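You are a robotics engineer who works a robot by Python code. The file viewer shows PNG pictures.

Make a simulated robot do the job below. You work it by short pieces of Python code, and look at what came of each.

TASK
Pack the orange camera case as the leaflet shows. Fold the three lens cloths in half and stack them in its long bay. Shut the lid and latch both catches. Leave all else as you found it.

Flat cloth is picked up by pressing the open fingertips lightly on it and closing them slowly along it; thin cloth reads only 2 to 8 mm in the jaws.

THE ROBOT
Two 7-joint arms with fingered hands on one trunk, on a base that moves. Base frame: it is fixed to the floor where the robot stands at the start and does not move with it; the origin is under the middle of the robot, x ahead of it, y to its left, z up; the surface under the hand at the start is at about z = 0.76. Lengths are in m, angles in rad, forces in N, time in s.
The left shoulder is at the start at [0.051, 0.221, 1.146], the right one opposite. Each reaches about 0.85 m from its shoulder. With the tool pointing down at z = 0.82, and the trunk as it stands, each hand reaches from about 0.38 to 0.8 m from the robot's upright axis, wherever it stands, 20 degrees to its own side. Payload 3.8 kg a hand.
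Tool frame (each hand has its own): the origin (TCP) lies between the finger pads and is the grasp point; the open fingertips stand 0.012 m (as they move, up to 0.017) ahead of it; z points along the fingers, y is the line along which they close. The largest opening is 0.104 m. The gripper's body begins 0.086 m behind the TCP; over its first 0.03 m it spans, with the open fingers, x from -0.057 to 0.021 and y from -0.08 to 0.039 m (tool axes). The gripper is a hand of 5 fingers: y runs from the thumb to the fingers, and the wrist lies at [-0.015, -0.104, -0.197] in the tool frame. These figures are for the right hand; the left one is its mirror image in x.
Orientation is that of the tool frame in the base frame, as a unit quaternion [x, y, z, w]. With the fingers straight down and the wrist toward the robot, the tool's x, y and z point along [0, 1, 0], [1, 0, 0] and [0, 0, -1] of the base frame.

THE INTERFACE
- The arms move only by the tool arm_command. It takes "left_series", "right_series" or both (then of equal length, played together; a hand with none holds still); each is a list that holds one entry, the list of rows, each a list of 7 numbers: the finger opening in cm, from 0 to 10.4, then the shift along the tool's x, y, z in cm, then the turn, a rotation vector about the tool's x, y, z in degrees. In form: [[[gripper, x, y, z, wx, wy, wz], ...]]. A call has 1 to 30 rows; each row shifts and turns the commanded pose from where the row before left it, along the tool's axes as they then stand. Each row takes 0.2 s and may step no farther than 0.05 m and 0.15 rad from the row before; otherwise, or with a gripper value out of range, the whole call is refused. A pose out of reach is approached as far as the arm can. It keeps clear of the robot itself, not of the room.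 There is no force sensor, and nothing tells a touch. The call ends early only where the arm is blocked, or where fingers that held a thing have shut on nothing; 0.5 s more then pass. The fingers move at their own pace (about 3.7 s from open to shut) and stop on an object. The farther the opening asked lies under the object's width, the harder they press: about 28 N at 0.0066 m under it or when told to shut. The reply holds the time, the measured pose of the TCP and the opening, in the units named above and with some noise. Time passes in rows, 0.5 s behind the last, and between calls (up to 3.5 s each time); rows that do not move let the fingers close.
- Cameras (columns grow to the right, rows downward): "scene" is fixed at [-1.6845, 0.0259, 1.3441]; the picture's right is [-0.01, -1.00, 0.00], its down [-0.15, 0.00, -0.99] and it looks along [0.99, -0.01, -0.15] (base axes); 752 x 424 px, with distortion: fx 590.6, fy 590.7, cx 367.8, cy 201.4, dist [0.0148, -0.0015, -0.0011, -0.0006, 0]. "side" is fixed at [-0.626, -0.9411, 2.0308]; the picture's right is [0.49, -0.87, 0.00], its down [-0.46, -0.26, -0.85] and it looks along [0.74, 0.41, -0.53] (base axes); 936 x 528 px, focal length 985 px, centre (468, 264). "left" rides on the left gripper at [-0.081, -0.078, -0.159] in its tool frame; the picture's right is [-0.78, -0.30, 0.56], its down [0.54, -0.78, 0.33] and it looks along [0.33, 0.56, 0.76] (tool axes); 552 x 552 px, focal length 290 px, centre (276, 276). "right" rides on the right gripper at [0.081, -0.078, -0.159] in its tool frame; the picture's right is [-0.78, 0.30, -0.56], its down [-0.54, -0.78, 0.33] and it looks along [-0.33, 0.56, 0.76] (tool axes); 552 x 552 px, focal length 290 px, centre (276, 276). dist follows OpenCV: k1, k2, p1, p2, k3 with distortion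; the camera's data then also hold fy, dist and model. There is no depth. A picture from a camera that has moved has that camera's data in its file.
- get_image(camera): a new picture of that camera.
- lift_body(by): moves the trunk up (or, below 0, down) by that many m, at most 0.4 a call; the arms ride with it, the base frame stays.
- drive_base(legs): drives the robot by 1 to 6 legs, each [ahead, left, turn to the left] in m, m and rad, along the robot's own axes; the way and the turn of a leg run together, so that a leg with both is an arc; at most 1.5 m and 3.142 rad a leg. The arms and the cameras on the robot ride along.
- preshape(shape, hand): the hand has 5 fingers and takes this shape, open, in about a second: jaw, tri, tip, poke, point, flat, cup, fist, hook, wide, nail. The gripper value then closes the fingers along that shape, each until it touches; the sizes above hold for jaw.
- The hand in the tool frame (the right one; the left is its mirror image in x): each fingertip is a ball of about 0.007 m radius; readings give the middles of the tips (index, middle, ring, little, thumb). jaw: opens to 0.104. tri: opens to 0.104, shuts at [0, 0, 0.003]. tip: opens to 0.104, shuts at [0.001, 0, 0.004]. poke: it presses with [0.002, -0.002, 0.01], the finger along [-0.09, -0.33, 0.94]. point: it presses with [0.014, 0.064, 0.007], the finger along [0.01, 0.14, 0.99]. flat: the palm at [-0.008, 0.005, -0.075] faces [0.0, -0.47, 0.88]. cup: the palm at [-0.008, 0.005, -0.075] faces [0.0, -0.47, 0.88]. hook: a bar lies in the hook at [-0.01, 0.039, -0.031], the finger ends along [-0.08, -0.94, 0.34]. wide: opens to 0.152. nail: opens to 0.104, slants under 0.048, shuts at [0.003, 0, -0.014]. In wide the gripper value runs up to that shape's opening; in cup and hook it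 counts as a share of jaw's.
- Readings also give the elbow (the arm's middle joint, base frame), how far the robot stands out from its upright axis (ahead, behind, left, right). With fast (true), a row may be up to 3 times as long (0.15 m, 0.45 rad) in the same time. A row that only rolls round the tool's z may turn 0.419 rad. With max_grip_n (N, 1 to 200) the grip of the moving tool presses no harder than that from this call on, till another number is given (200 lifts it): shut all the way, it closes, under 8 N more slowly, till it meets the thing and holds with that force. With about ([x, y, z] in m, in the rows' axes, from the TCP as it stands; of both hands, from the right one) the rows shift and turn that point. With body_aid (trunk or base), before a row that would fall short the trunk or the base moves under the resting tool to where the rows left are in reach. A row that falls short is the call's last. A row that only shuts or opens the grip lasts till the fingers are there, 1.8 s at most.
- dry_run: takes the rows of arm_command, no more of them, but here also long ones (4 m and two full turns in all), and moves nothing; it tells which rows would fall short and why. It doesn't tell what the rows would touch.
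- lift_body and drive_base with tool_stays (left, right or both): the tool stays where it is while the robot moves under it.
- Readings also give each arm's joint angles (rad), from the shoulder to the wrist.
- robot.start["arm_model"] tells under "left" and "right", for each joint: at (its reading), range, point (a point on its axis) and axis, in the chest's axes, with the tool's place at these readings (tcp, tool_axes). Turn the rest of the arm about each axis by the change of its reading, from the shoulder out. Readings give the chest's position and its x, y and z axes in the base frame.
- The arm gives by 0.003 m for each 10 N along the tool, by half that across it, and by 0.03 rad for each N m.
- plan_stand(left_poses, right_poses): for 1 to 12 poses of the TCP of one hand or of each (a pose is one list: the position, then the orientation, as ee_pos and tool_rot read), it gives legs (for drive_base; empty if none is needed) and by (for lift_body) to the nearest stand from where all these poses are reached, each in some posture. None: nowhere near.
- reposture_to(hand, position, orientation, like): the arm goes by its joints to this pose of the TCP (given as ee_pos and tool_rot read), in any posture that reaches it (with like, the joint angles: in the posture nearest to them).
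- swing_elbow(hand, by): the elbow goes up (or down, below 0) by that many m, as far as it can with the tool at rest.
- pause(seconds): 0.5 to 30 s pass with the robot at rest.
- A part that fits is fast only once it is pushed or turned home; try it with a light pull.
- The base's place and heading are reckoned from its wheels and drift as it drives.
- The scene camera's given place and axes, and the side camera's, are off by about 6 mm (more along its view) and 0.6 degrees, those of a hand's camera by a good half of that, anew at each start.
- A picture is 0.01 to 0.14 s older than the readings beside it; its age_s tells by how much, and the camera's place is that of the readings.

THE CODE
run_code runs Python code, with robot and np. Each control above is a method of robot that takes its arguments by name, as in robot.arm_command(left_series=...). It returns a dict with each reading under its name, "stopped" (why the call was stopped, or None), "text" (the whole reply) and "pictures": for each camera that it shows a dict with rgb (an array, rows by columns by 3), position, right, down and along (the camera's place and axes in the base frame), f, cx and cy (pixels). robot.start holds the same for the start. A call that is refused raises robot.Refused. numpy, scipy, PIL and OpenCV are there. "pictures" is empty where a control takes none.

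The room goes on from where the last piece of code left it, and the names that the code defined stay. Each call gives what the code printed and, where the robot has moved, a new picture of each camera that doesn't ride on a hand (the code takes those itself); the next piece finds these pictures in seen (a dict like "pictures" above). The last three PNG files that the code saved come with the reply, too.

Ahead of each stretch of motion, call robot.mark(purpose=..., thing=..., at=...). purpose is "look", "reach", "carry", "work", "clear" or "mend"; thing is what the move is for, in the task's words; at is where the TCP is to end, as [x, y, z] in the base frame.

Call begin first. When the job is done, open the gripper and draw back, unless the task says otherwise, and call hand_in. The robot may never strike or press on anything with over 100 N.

Request:
begin()

```text
The code runs in /workdir/runs/start0.
time_s: 0.0
left_ee_pos: [0.4081, 0.2959, 0.9867]
left_tool_rot: [0.709, 0.705, -0.004, -0.001]
left_grip_width: 0.1037
left_shape: jaw
left_fingertips: [[-0.0057, 0.0578, 0.0023], [0.0111, 0.0594, 0.0044], [0.0281, 0.0601, 0.0], [0.0422, 0.0568, -0.0197], [0.0002, -0.0589, 0.0022]]
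left_joint angles: [0.25, 0.866, 0.257, 2.433, 0.904, -1.784, 0.503]
left_elbow: [0.0991, 0.448, 0.967]
right_ee_pos: [0.6051, -0.1294, 0.9433]
right_tool_rot: [0.708, 0.706, -0.004, 0.0]
right_grip_width: 0.1037
right_shape: jaw
right_fingertips: [[0.0064, 0.0579, 0.0028], [-0.0109, 0.0587, 0.0044], [-0.0278, 0.0582, -0.0003], [-0.0429, 0.0567, -0.0193], [-0.0004, -0.0589, 0.0016]]
right_joint angles: [0.92, 0.29, -0.482, 1.684, 0.318, -1.672, 0.492]
right_elbow: [0.2678, -0.2908, 0.9629]
trunk travel left (down, up): [-0.225, 0.232]
robot x, y, heading: [0.0005, 0.0015, 0.004]
stands out: [0.68, 0.32, 0.53, 0.36]
chest position: [0.0114, 0.0, 1.1518]
chest axes: [[0.9899, 0.0, -0.1417], [0.0, 1.0, -0.0001], [0.1417, 0.0001, 0.9899]]
at 0 s; pictures: scene, side
```

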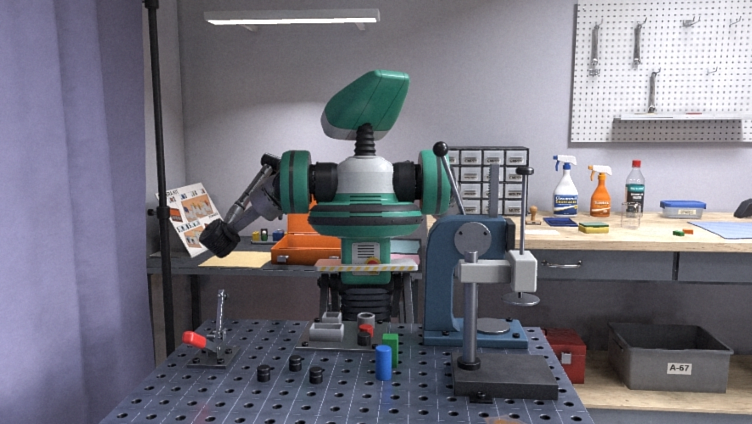

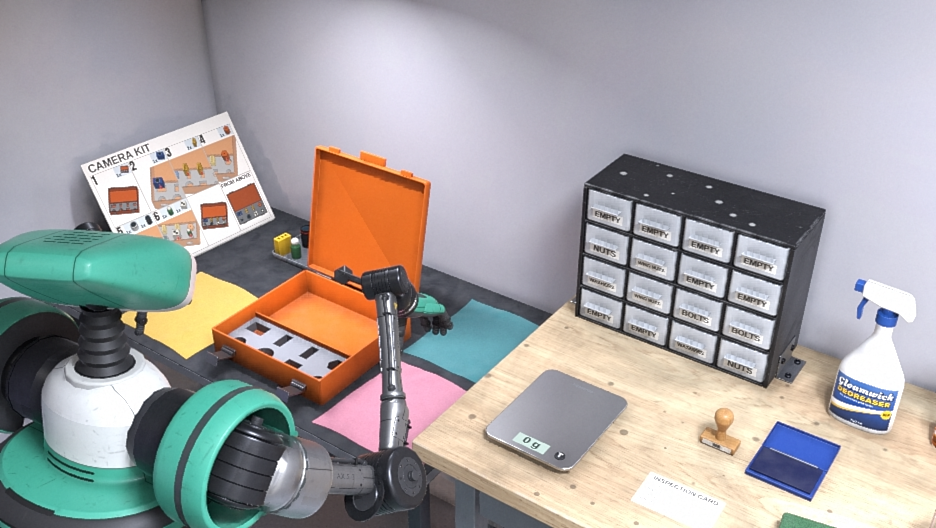

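```python
from PIL import Image
import os
print(os.getcwd())
print(robot.start.keys())
print(robot.start['arm_model'])
def save(p,name,scale=1):
    im=Image.fromarray(p['rgb'])
    if scale!=1: im=im.resize((int(im.width*scale),int(im.height*scale)),Image.LANCZOS)
    im.save(name)
rl=robot.get_image(camera='left'); rr=robot.get_image(camera='right')
print(rl['text']); 
pl=rl['pictures']['left']; pr=rr['pictures']['right']
print({k:v for k,v in pl.items() if k!='rgb'})
print({k:v for k,v in pr.items() if k!='rgb'})
save(pl,'l0.png',2); save(pr,'r0.png',2)
ps=robot.start['pictures']['side']
Image.fromarray(ps['rgb']).crop((60,90,560,470)).resize((1500,1140),Image.LANCZOS).save('s0.png')
```

```text
/workdir/runs/start0
dict_keys(['stopped', 'text', 'time_s', 'left_ee_pos', 'left_tool_rot', 'left_grip_width', 'left_shape', 'left_fingertips', 'left_joint angles', 'left_elbow', 'right_ee_pos', 'right_tool_rot', 'right_grip_width', 'right_shape', 'right_fingertips', 'right_joint angles', 'right_elbow', 'trunk travel left (down, up)', 'robot x, y, heading', 'stands out', 'chest position', 'chest axes', 'pictures', 'arm_model'])
{'left': {'at': [0.24993, 0.86533, 0.25639, 2.43247, 0.90356, -1.78355, 0.50265], 'range': [[-1.15192, 2.96706], [-0.40143, 2.56563], [-2.56563, 2.56563], [0.03491, 2.51327], [-2.86234, 2.86234], [-2.00713, 2.00713], [-3.00197, 3.00197]], 'point': [[0.0397, 0.152, 0.0002], [0.0397, 0.221, 0.0002], [0.0538, 0.2877, -0.0548], [0.1129, 0.4482, -0.1706], [0.1839, 0.4172, -0.0939], [0.2859, 0.3122, 0.0744], [0.3246, 0.3118, 0.0353]], 'axis': [[0.0, -1.0, -0.0001], [0.9689, 0.0, 0.2476], [-0.1605, -0.7613, 0.6282], [0.4281, -0.6272, -0.6507], [-0.4573, 0.4707, -0.7545], [-0.3474, -0.8756, -0.3357], [-0.7036, 0.0068, 0.7105]], 'slides': [False, False, False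, False, False, False, False], 'tcp': [0.4158, 0.2957, -0.107], 'tool_axes': [[0.0059, 1.0, -0.0037], [0.9909, -0.0054, 0.1344], [0.1344, -0.0045, -0.9909]]}, 'right': {'at': [0.91926, 0.2899, -0.48084, 1.68494, 0.31695, -1.67133, 0.49271], 'range': [[-1.15192, 2.96706], [-0.40143, 2.56563], [-2.56563, 2.56563], [0.03491, 2.51327], [-2.86234, 2.86234], [-2.00713, 2.00713], [-3.00197, 3.00197]], 'point': [[0.0397, -0.1522, 0.0002], [0.0397, -0.2212, 0.0002], [0.1065, -0.2462, -0.0507], [0.2812, -0.2915, -0.151], [0.3637, -0.2488, -0.0938], [0.4868, -0.1433, 0.0594], [0.5256, -0.1436, 0.0204]], 'axis': [[0.0, -1.0, -0.0001], [-0.6063, 0.0, -0.7953], [0.7621, -0.2859, -0.581], [0.0789, -0.8496, 0.5215], [0.5517, 0.4729, 0.687], [0.3337, -0.8801, 0.3378], [0.7052, -0.0047, -0.709]], 'slides': [False, False, False, False, False, False, False], 'tcp': [0.6172, -0.1295, -0.1218], 'tool_axes': [[0.0019, 1.0, -0.0048], [0.9906, -0.0012, 0.1365], [0.1365, -0.005, -0.9906]]}}
taken
{'position': array([0.3294, 0.2153, 1.1457]), 'right': array([-0.3034, -0.7775, -0.5508]), 'down': array([-0.7771,  0.5364, -0.3292]), 'along': array([ 0.5516,  0.3281, -0.7669]), 'f': 290.5, 'cx': 276.0, 'cy': 276.0, 'age_s': 0.089}
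{'position': array([ 0.529 , -0.0463,  1.1019]), 'right': array([ 0.2988, -0.7733,  0.5591]), 'down': array([-0.7787, -0.5364, -0.3256]), 'along': array([ 0.5517, -0.3381, -0.7624]), 'f': 290.5, 'cx': 276.0, 'cy': 276.0, 'age_s': 0.117}
at 0 s; pictures: l0.png, r0.png, s0.png
```

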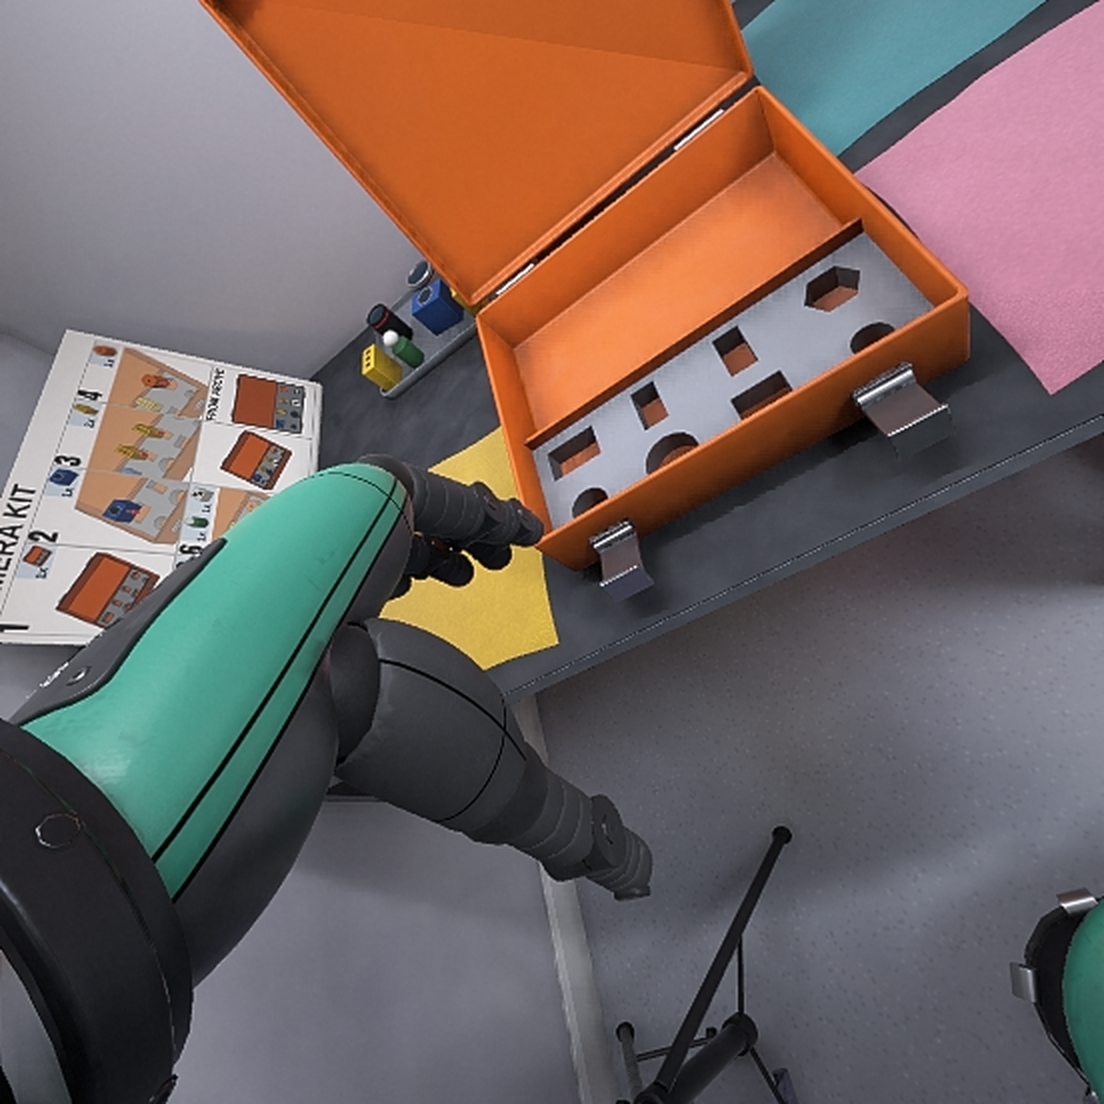

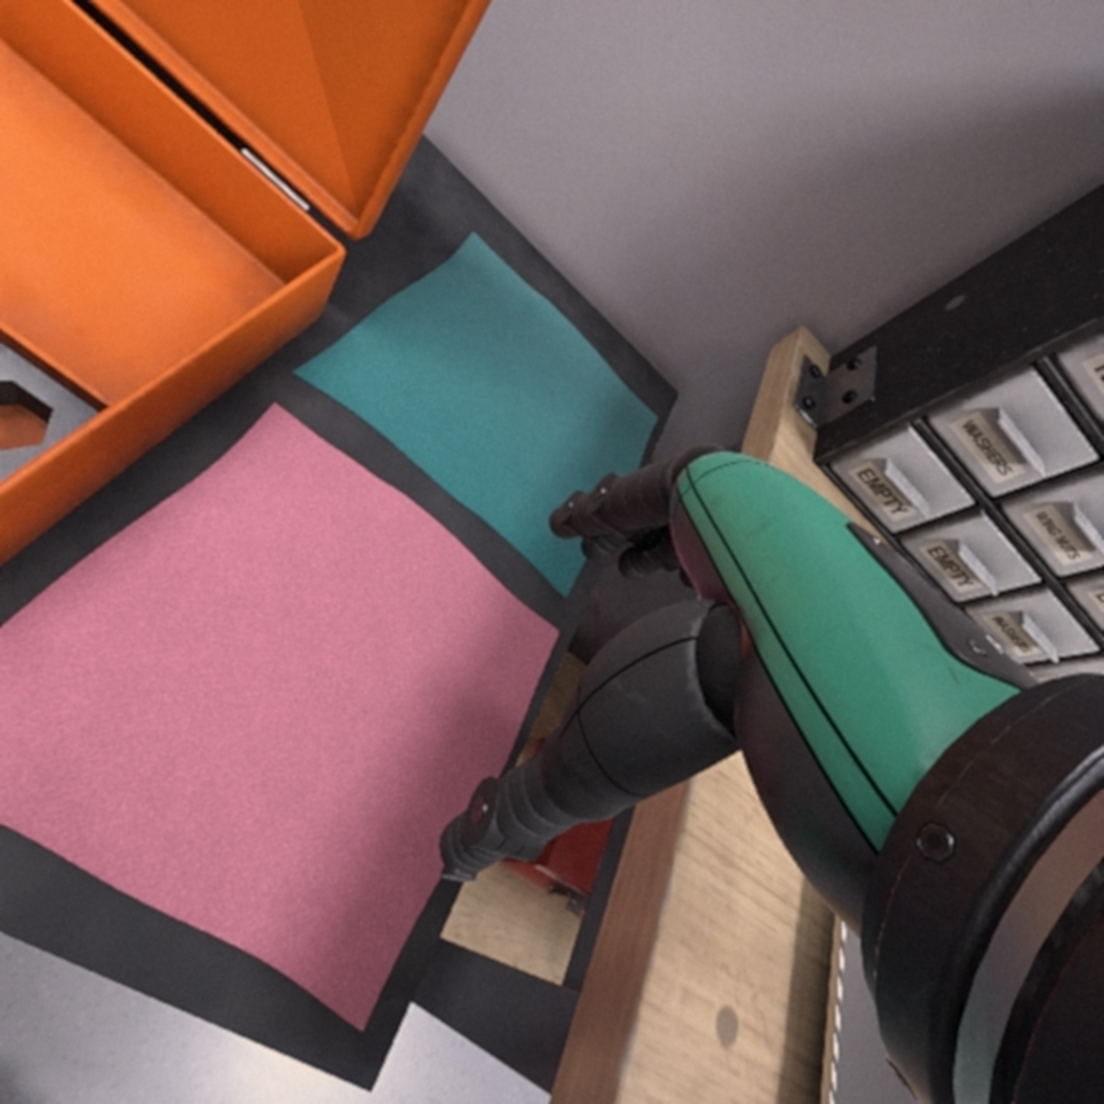

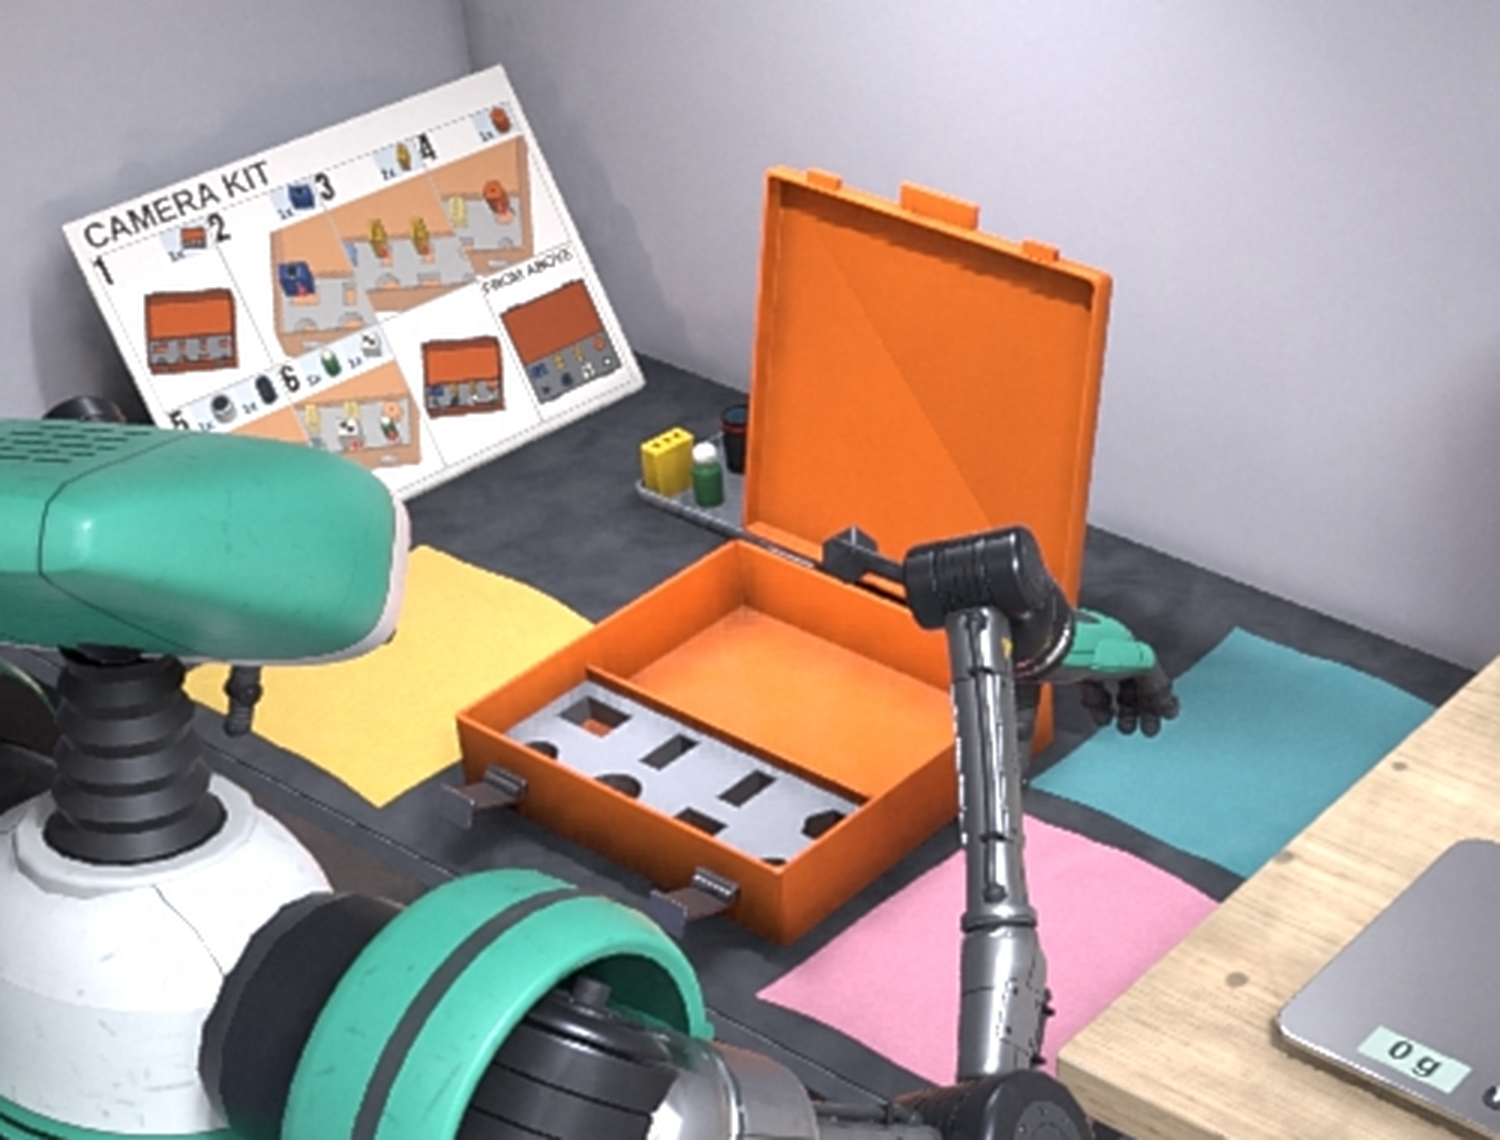

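```python
import cv2
from scipy.spatial.transform import Rotation as Rot
def grab(cam,n=1):
    ps=[robot.get_image(camera=cam)['pictures'][cam] for _ in range(n)]
    p=dict(ps[0]); 
    p['rgb']=np.clip(np.mean([q['rgb'].astype(float) for q in ps],0)+0.5,0,255).astype(np.uint8)
    for k in ['position','right','down','along']:
        p[k]=np.mean([q[k] for q in ps],0)
    return p
def ray(p,u,v):
    d=np.array(p['along'])+np.array(p['right'])*(u-p['cx'])/p['f']+np.array(p['down'])*(v-p['cy'])/p['f']
    return np.array(p['position']),d/np.linalg.norm(d)
def onz(p,u,v,z):
    o,d=ray(p,u,v); return o+d*(z-o[2])/d[2]
def proj(p,X):
    d=np.array(X)-p['position']; 
    M=np.array([p['right'],p['down'],p['along']]).T
    c=np.linalg.solve(M,d.T).T
    return np.stack([p['cx']+p['f']*c[...,0]/c[...,2],p['cy']+p['f']*c[...,1]/c[...,2]],-1)
def tri(*obs):
    A=np.zeros((3,3));b=np.zeros(3);rs=[]
    for p,u,v in obs:
        o,d=ray(p,u,v);M=np.eye(3)-np.outer(d,d);A+=M;b+=M@o;rs.append((o,M))
    X=np.linalg.solve(A,b)
    return X,[round(float(np.linalg.norm(M@(X-o))),4) for o,M in rs]
def crop(p,box,name,s=4,grid=None):
    im=Image.fromarray(p['rgb']).crop(box); im=im.resize((int(im.width*s),int(im.height*s)),Image.BICUBIC)
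    if grid:
        from PIL import ImageDraw
        dr=ImageDraw.Draw(im)
        for u in range((box[0]//grid+1)*grid,box[2],grid):
            x=(u+0.5-box[0])*s; dr.line([(x,0),(x,8)],fill=(255,255,0)); dr.text((x+2,8),str(u),fill=(255,255,0))
            for v in range((box[1]//grid+1)*grid,box[3],grid):
                y=(v+0.5-box[1])*s; dr.ellipse([x-1,y-1,x+1,y+1],fill=(0,255,255))
        for v in range((box[1]//grid+1)*grid,box[3],grid):
            y=(v+0.5-box[1])*s; dr.line([(0,y),(8,y)],fill=(255,255,0)); dr.text((10,y-5),str(v),fill=(255,255,0))
    im.save(name)
S0=grab('side',8); L0=grab('left',8); R0=grab('right',8); C0=grab('scene',8)
crop(S0,(70,100,290,270),'a.png',7)
crop(L0,(0,150,200,350),'b.png',7)
crop(L0,(160,110,260,210),'c.png',10)
np.set_printoptions(precision=4,suppress=True,linewidth=150)
print({k:v for k,v in S0.items() if k!='rgb'})
print({k:v for k,v in C0.items() if k!='rgb'})
```

```text
{'position': array([-0.626 , -0.9411,  2.0308]), 'right': array([ 0.4889, -0.8723,  0.    ]), 'down': array([-0.4631, -0.2595, -0.8475]), 'along': array([ 0.7393,  0.4143, -0.5308]), 'f': 985.3, 'cx': 468.0, 'cy': 264.0, 'age_s': 0.094}
{'position': array([-1.6845,  0.0259,  1.3441]), 'right': array([-0.0115, -0.9999,  0.    ]), 'down': array([-0.1476,  0.0017, -0.9891]), 'along': array([ 0.989 , -0.0113, -0.1476]), 'f': 590.6, 'cx': 367.8, 'cy': 201.4, 'fy': 590.7, 'dist': array([ 0.0148, -0.0015, -0.0011, -0.0006,  0.    ]), 'model': 'radial', 'age_s': 0.115}
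at 0 s; pictures: a.png, b.png, c.png
```

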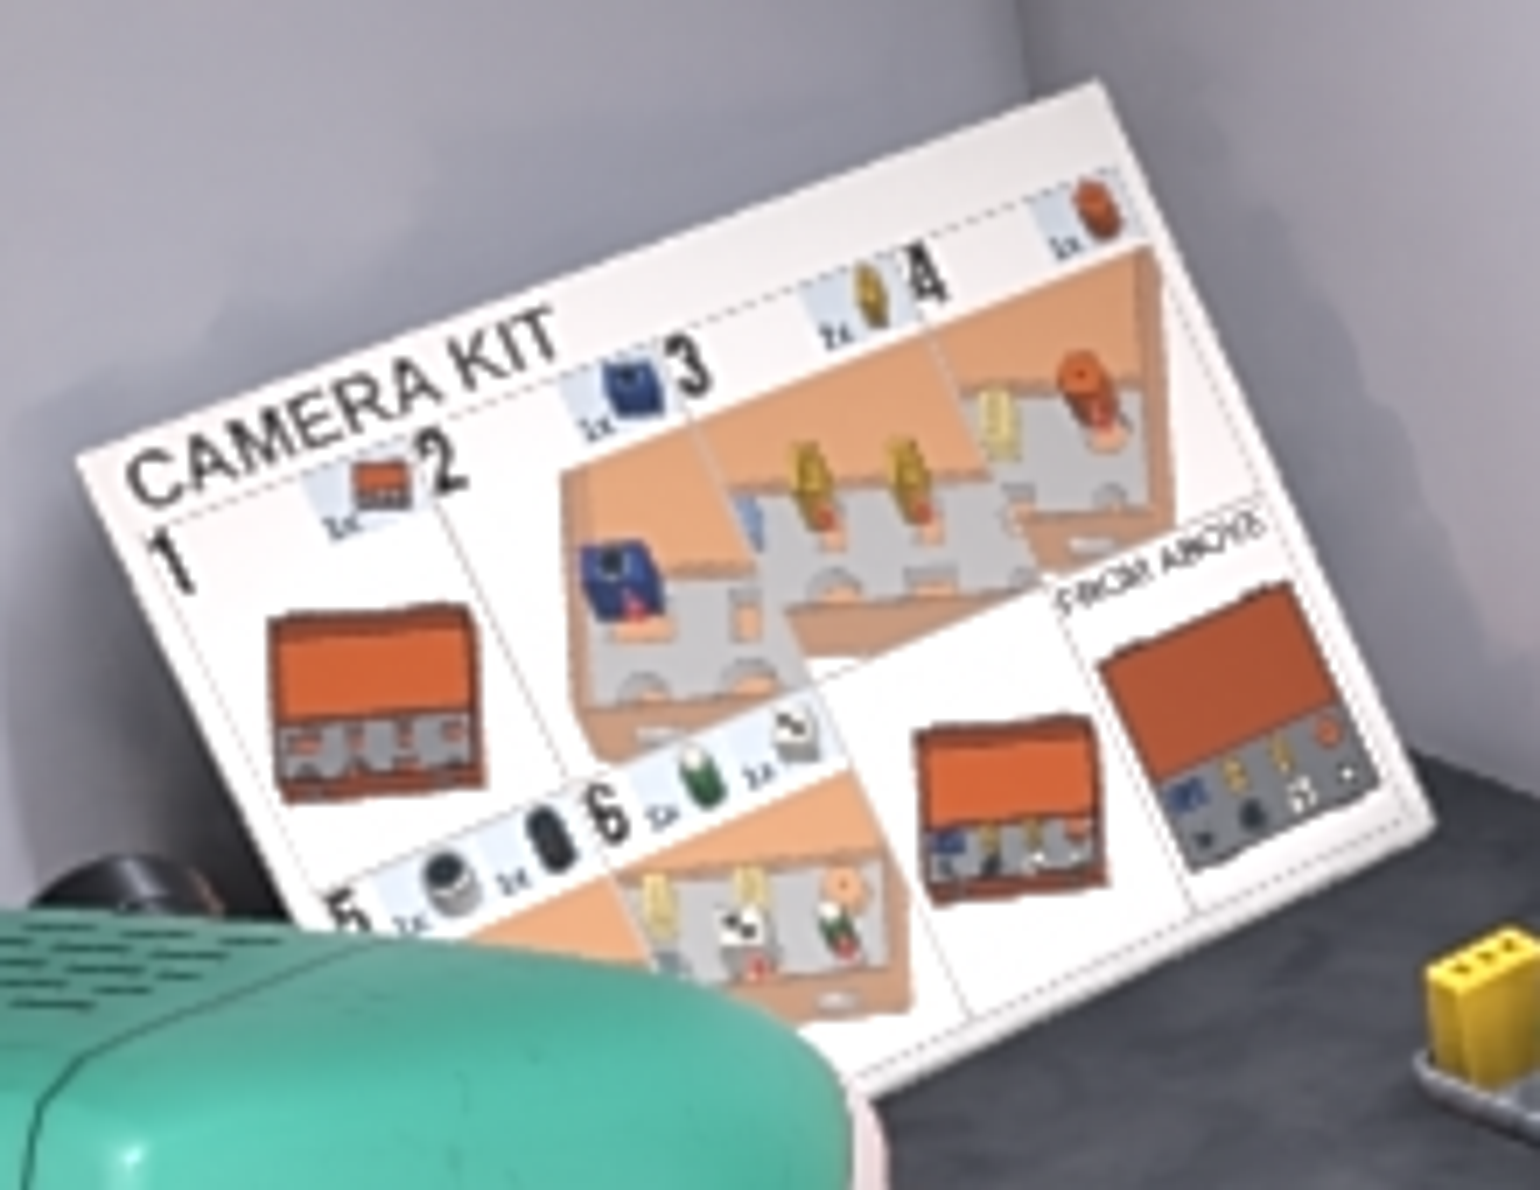

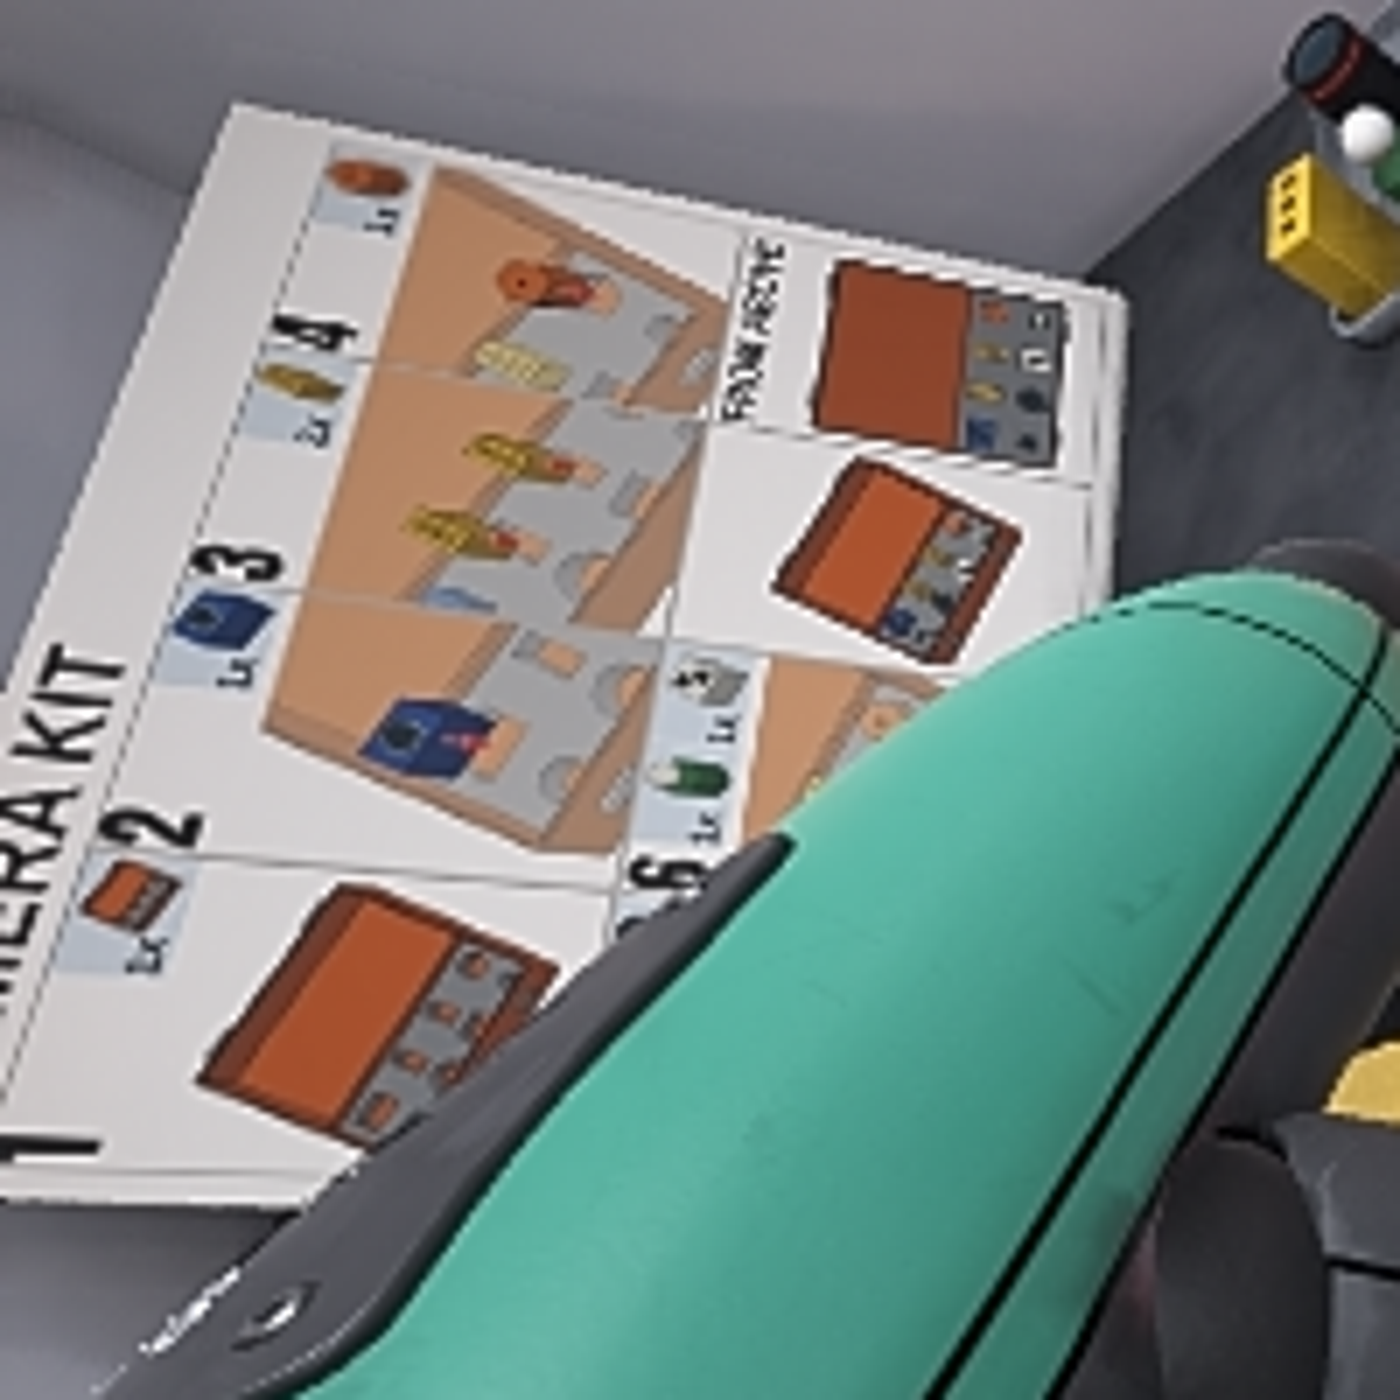

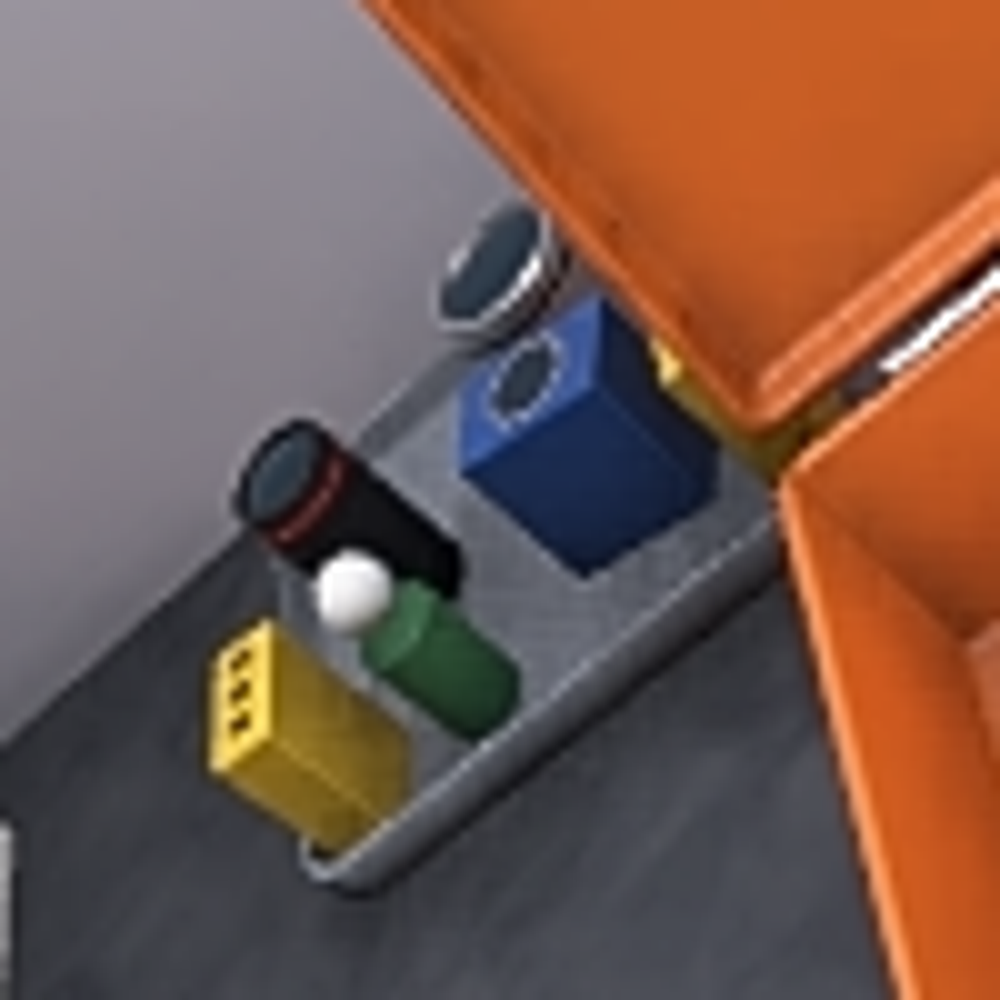

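```python
crop(S0,(190,130,450,420),'a.png',5,grid=20)
crop(L0,(220,0,552,320),'b.png',4,grid=20)
crop(C0,(130,150,470,310),'c.png',5,grid=20)
```

```text
at 0 s; pictures: a.png, b.png, c.png
```

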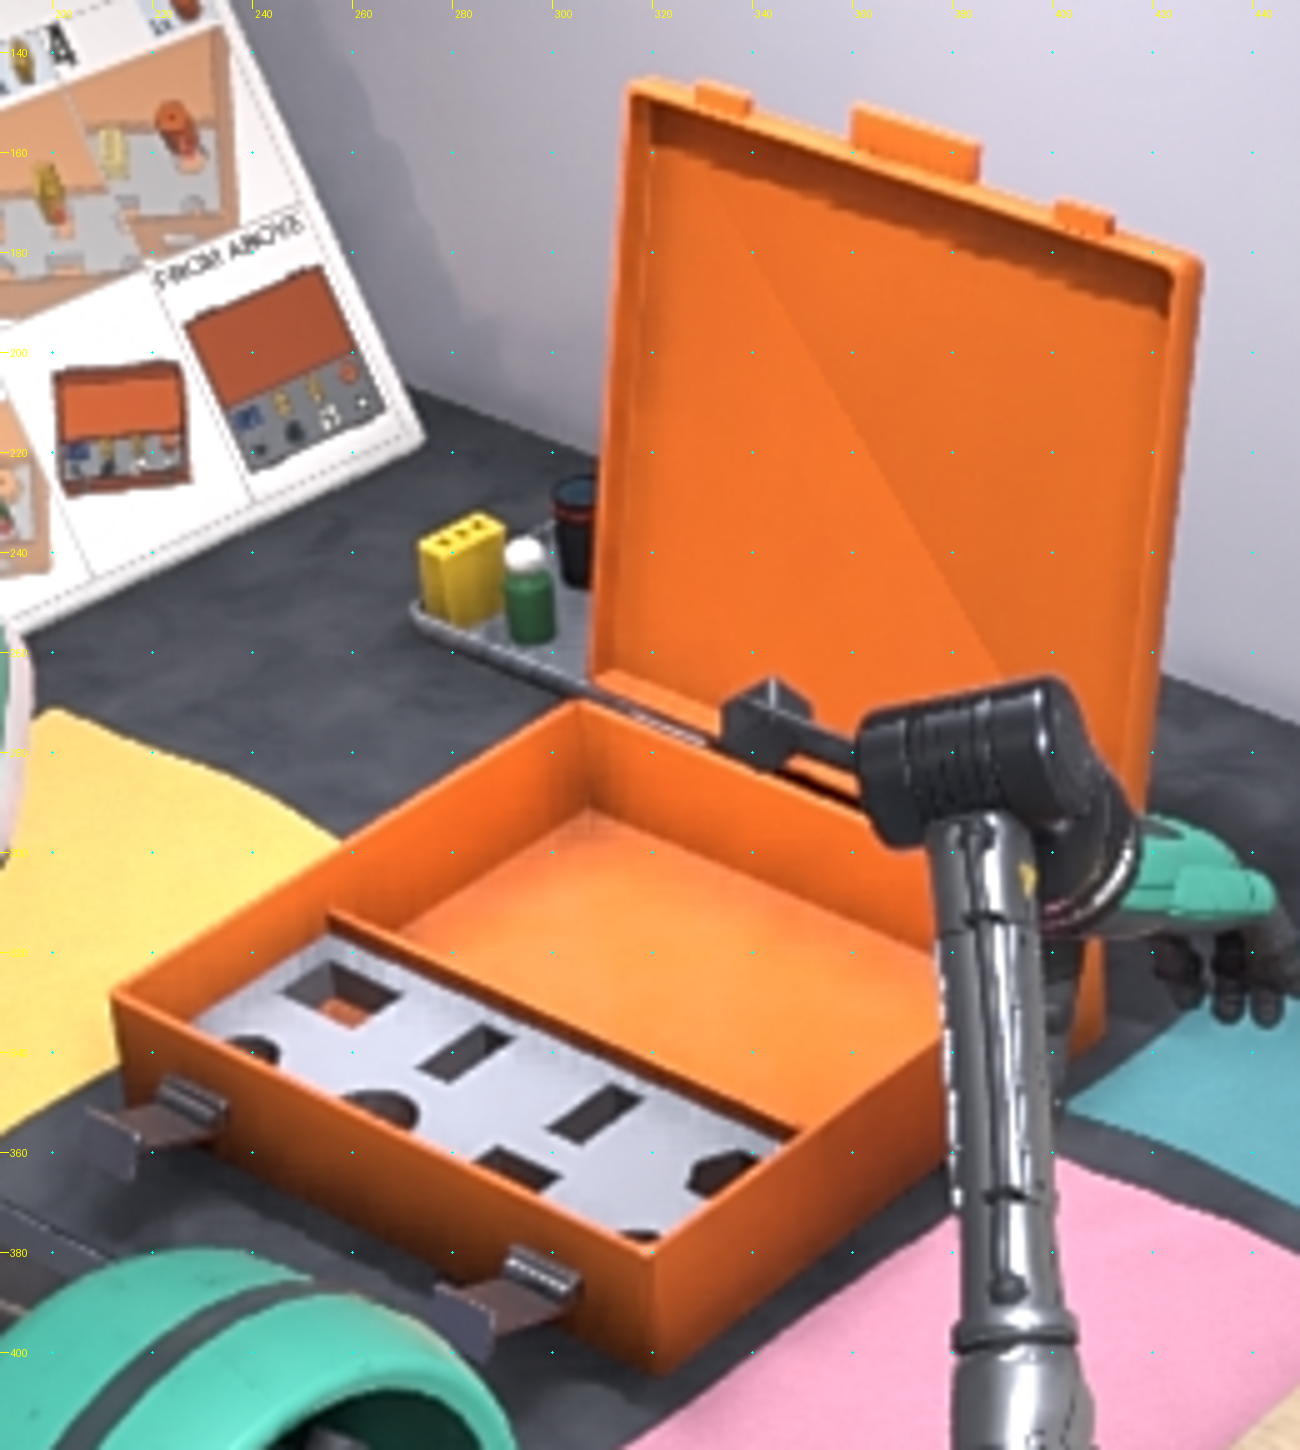

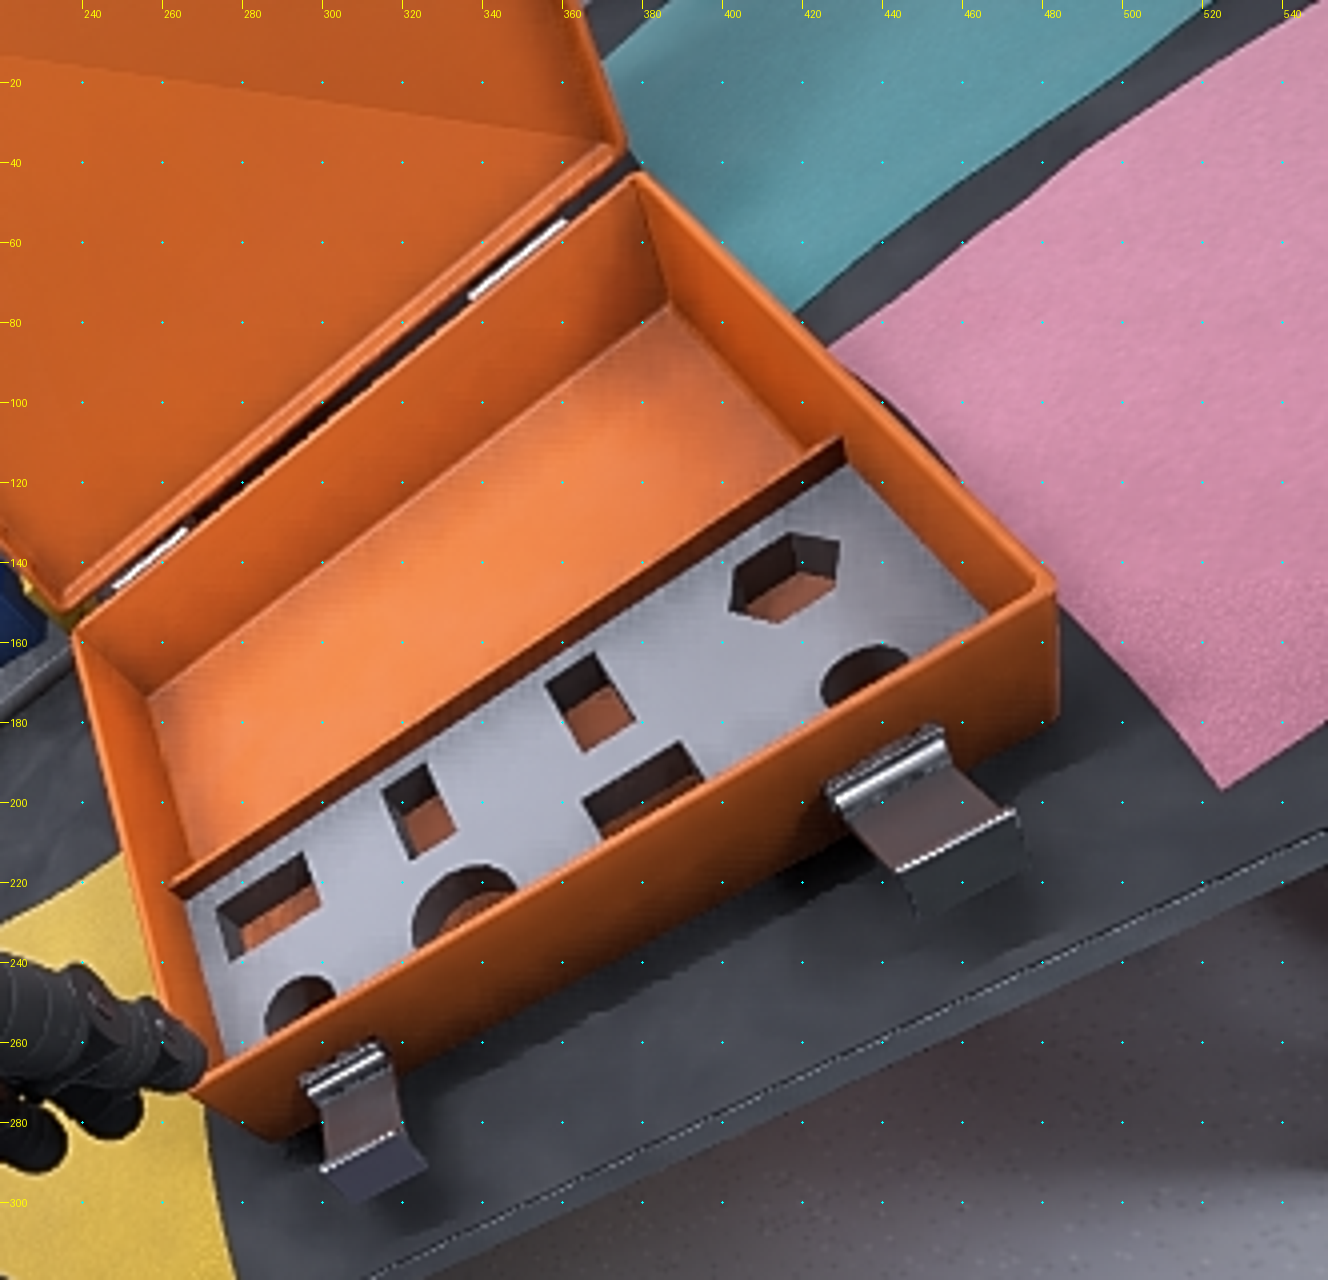

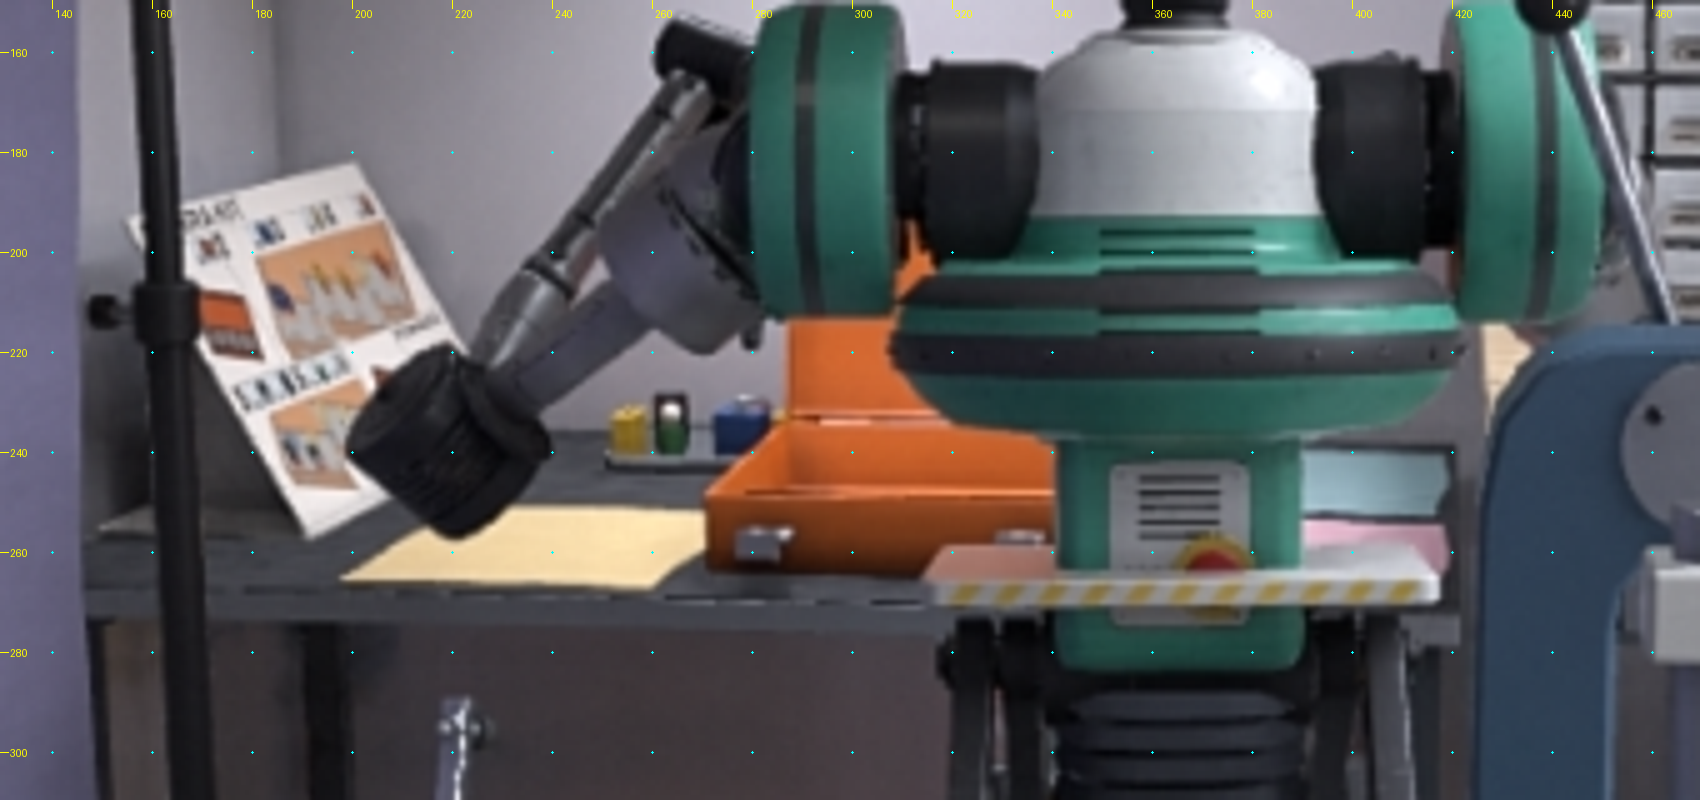

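```python
def crop(p,box,name,s=4,grid=None,pts=None,lines=None):
    from PIL import ImageDraw
    box=[int(b) for b in box]
    im=Image.fromarray(p['rgb']).crop(box); im=im.resize((int(im.width*s),int(im.height*s)),Image.BICUBIC)
    dr=ImageDraw.Draw(im)
    if grid:
        for u in range((box[0]//grid+1)*grid,box[2],grid):
            x=(u-box[0])*s; dr.line([(x,0),(x,8)],fill=(255,255,0)); dr.text((x+2,8),str(u),fill=(255,255,0))
            for v in range((box[1]//grid+1)*grid,box[3],grid):
                y=(v-box[1])*s; dr.ellipse([x-1,y-1,x+1,y+1],fill=(0,255,255))
        for v in range((box[1]//grid+1)*grid,box[3],grid):
            y=(v-box[1])*s; dr.line([(0,y),(8,y)],fill=(255,255,0)); dr.text((10,y-5),str(v),fill=(255,255,0))
    if pts is not None:
        for X in pts:
            u,v=proj(p,X); x=(u-box[0])*s;y=(v-box[1])*s
            dr.line([(x-5,y),(x+5,y)],fill=(255,0,255));dr.line([(x,y-5),(x,y+5)],fill=(255,0,255))
    if lines is not None:
        for L in lines:
            uv=(proj(p,np.array(L))-np.array(box[:2]))*s
            dr.line([tuple(a) for a in uv],fill=(0,255,0))
    im.save(name)
    return im
s_=lambda x,y:(S0,190+x/5,130+y/5)
l_=lambda x,y:(L0,220+x/4,y/4)
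r_=lambda x,y:(R0,x/2,y/2)
l2=lambda x,y:(L0,x/2,y/2)
c_=lambda x,y:(C0,130+x/5,150+y/5)
print('rim FL',tri(s_(110,995),l_(190,1095),c_(706,493)))
print('rim FR',tri(s_(650,1255),l_(1057,585)))
print('rim BL',tri(s_(578,700),l_(72,630),c_(790,420)))
print('rim BR',tri(l_(640,170),r_(345,248)))
print('bot FR',tri(s_(660,1375),l_(1060,715)))
print('floor BL',tri(s_(592,808),l_(147,697)))
print('floor BR',tri(l_(668,303),r_(285,283)))
print('foam BL',tri(s_(332,932),l_(185,903)))
print('divider L',tri(s_(330,910),l_(170,885)))
print('divider R',tri(s_(803,1135),l_(842,436),r_(105,405)))
print('blue pocket',tri(s_(330,960),l_(216,910)),tri(s_(402,995),l_(305,852)),tri(s_(355,1028),l_(320,903)),tri(s_(283,992),l_(231,962)))
print('bat1',tri(s_(482,1025),l_(381,790)),tri(s_(514,1041),l_(427,762)),tri(s_(448,1082),l_(458,828)),tri(s_(416,1065),l_(411,859)))
print('bat2',tri(s_(610,1085),l_(544,683)),tri(s_(643,1101),l_(595,651)),tri(s_(580,1145),l_(636,720)),tri(s_(547,1128),l_(585,752)))
print('teal corner',tri(s_(1068,1108),r_(295,372)))
print('pink corner',tri((S0,60+757/3,90+995/3),l_(1224,790)))
print('yellow corner',tri((S0,60+378/3,90+806/3),l2(558,643),c_(655,589)))
print('lid TL',tri(s_(628,88),l2(200,0)))
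print('lid TR',onz(*s_(1190,262),1.08))
lc=lambda x,y:(L0,160+x/10,110+y/10)
print('bat top',tri(s_(462,530),lc(240,697),c_(627,409)))
print('green ball',tri(s_(525,555),lc(353,592),c_(671,411)))
print('black top',tri(s_(580,489),lc(282,475),c_(671,396)))
print('blue top',tri(lc(530,378),c_(740,411)))
print('silver top',tri(lc(495,265),c_(748,398)))
print('tray FL',tri(s_(412,610),lc(320,885),c_(606,457)))
for nm,pp in dict(t1=(295,372),t2=(474,232),t3=(657,417),t4=(567,597),p1=(276,402),p2=(559,631),p3=(362,1031),tabBR=(678,390),tabFR=(371,1090)).items(): print(nm,onz(*r_(*pp),0.76))
for nm,pp in dict(y1=(378,806),y2=(418,545),y3=(185,690),leaf=(645,385),p=(757,995),t=(1236,627)).items(): print(nm,onz(S0,60+pp[0]/3,90+pp[1]/3,0.76))
print(onz(*c_(340,579),0.76),onz(*c_(310,538),0.76))
```

```text
rim FL (array([0.5888, 0.3721, 0.8093]), [0.0103, 0.0038, 0.0114])
rim FR (array([0.559 , 0.0575, 0.805 ]), [0.0007, 0.0007])
rim BL (array([0.8794, 0.3428, 0.8079]), [0.0098, 0.0014, 0.0106])
rim BR (array([0.8404, 0.0332, 0.8118]), [0.0008, 0.0008])
bot FR (array([0.5573, 0.058 , 0.7441]), [0.0014, 0.0014])
floor BL (array([0.8897, 0.3425, 0.7347]), [0.0021, 0.0021])
floor BR (array([0.8113, 0.0499, 0.7789]), [0.0047, 0.0047])
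foam BL (array([0.7276, 0.3646, 0.7512]), [0.0007, 0.0007])
divider L (array([0.7269, 0.3623, 0.7659]), [0.0005, 0.0005])
divider R (array([0.6676, 0.0591, 0.7955]), [0.0032, 0.0026, 0.0048])
blue pocket (array([0.7102, 0.3511, 0.7517]), [0.0004, 0.0004]) (array([0.6968, 0.2981, 0.76  ]), [0.0, 0.0]) (array([0.6703, 0.3034, 0.7567]), [0.0004, 0.0004]) (array([0.6818, 0.3555, 0.7491]), [0.0016, 0.0016])
bat1 (array([0.6992, 0.2555, 0.7584]), [0.0009, 0.0009]) (array([0.6926, 0.2326, 0.762 ]), [0.0007, 0.0007]) (array([0.6517, 0.2363, 0.7643]), [0.0002, 0.0002]) (array([0.6574, 0.2593, 0.7604]), [0.001, 0.001])
bat2 (array([0.6874, 0.1769, 0.7624]), [0.001, 0.001]) (array([0.6819, 0.1551, 0.7655]), [0.0009, 0.0009]) (array([0.6427, 0.1595, 0.765 ]), [0.0005, 0.0005]) (array([0.6468, 0.1805, 0.763 ]), [0.0009, 0.0009])
teal corner (array([0.8033, 0.0228, 0.7278]), [0.0022, 0.0022])
pink corner (array([0.5063, 0.0446, 0.744 ]), [0.0024, 0.0024])
yellow corner (array([0.5382, 0.4085, 0.7485]), [0.0082, 0.0034, 0.0069])
lid TL (array([0.9481, 0.3333, 1.091 ]), [0.0054, 0.0054])
lid TR [0.9383 0.0316 1.08  ]
bat top (array([0.9969, 0.507 , 0.7926]), [0.0106, 0.0029, 0.0125])
green ball (array([0.9954, 0.466 , 0.7915]), [0.0108, 0.0018, 0.0122])
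black top (array([1.0557, 0.4763, 0.7948]), [0.0094, 0.0017, 0.011])
blue top (array([0.9997, 0.4036, 0.7976]), [0.0073, 0.0073])
silver top (array([1.0452, 0.4017, 0.8007]), [0.0079, 0.0079])
tray FL (array([0.972 , 0.5241, 0.7538]), [0.0107, 0.0028, 0.011])
t1 [0.7776 0.0177 0.76  ]
t2 [ 1.0176 -0.0145  0.76  ]
t3 [ 0.9882 -0.2525  0.76  ]
t4 [ 0.7497 -0.223   0.76  ]
p1 [0.7502 0.0145 0.76  ]
p2 [ 0.7211 -0.226   0.76  ]
p3 [ 0.476  -0.1949  0.76  ]
tabBR [ 1.0469 -0.2676  0.76  ]
tabFR [ 0.4565 -0.2103  0.76  ]
y1 [0.5258 0.3853 0.76  ]
y2 [0.7985 0.5963 0.76  ]
y3 [0.5617 0.6089 0.76  ]
leaf [1.0933 0.6029 0.76  ]
p [0.4952 0.0326 0.76  ]
t [ 1.0162 -0.0314  0.76  ]
[0.5476 0.6578 0.76  ] [0.6797 0.7182 0.76  ]
at 0 s; pictures: none, as the robot has not moved
```

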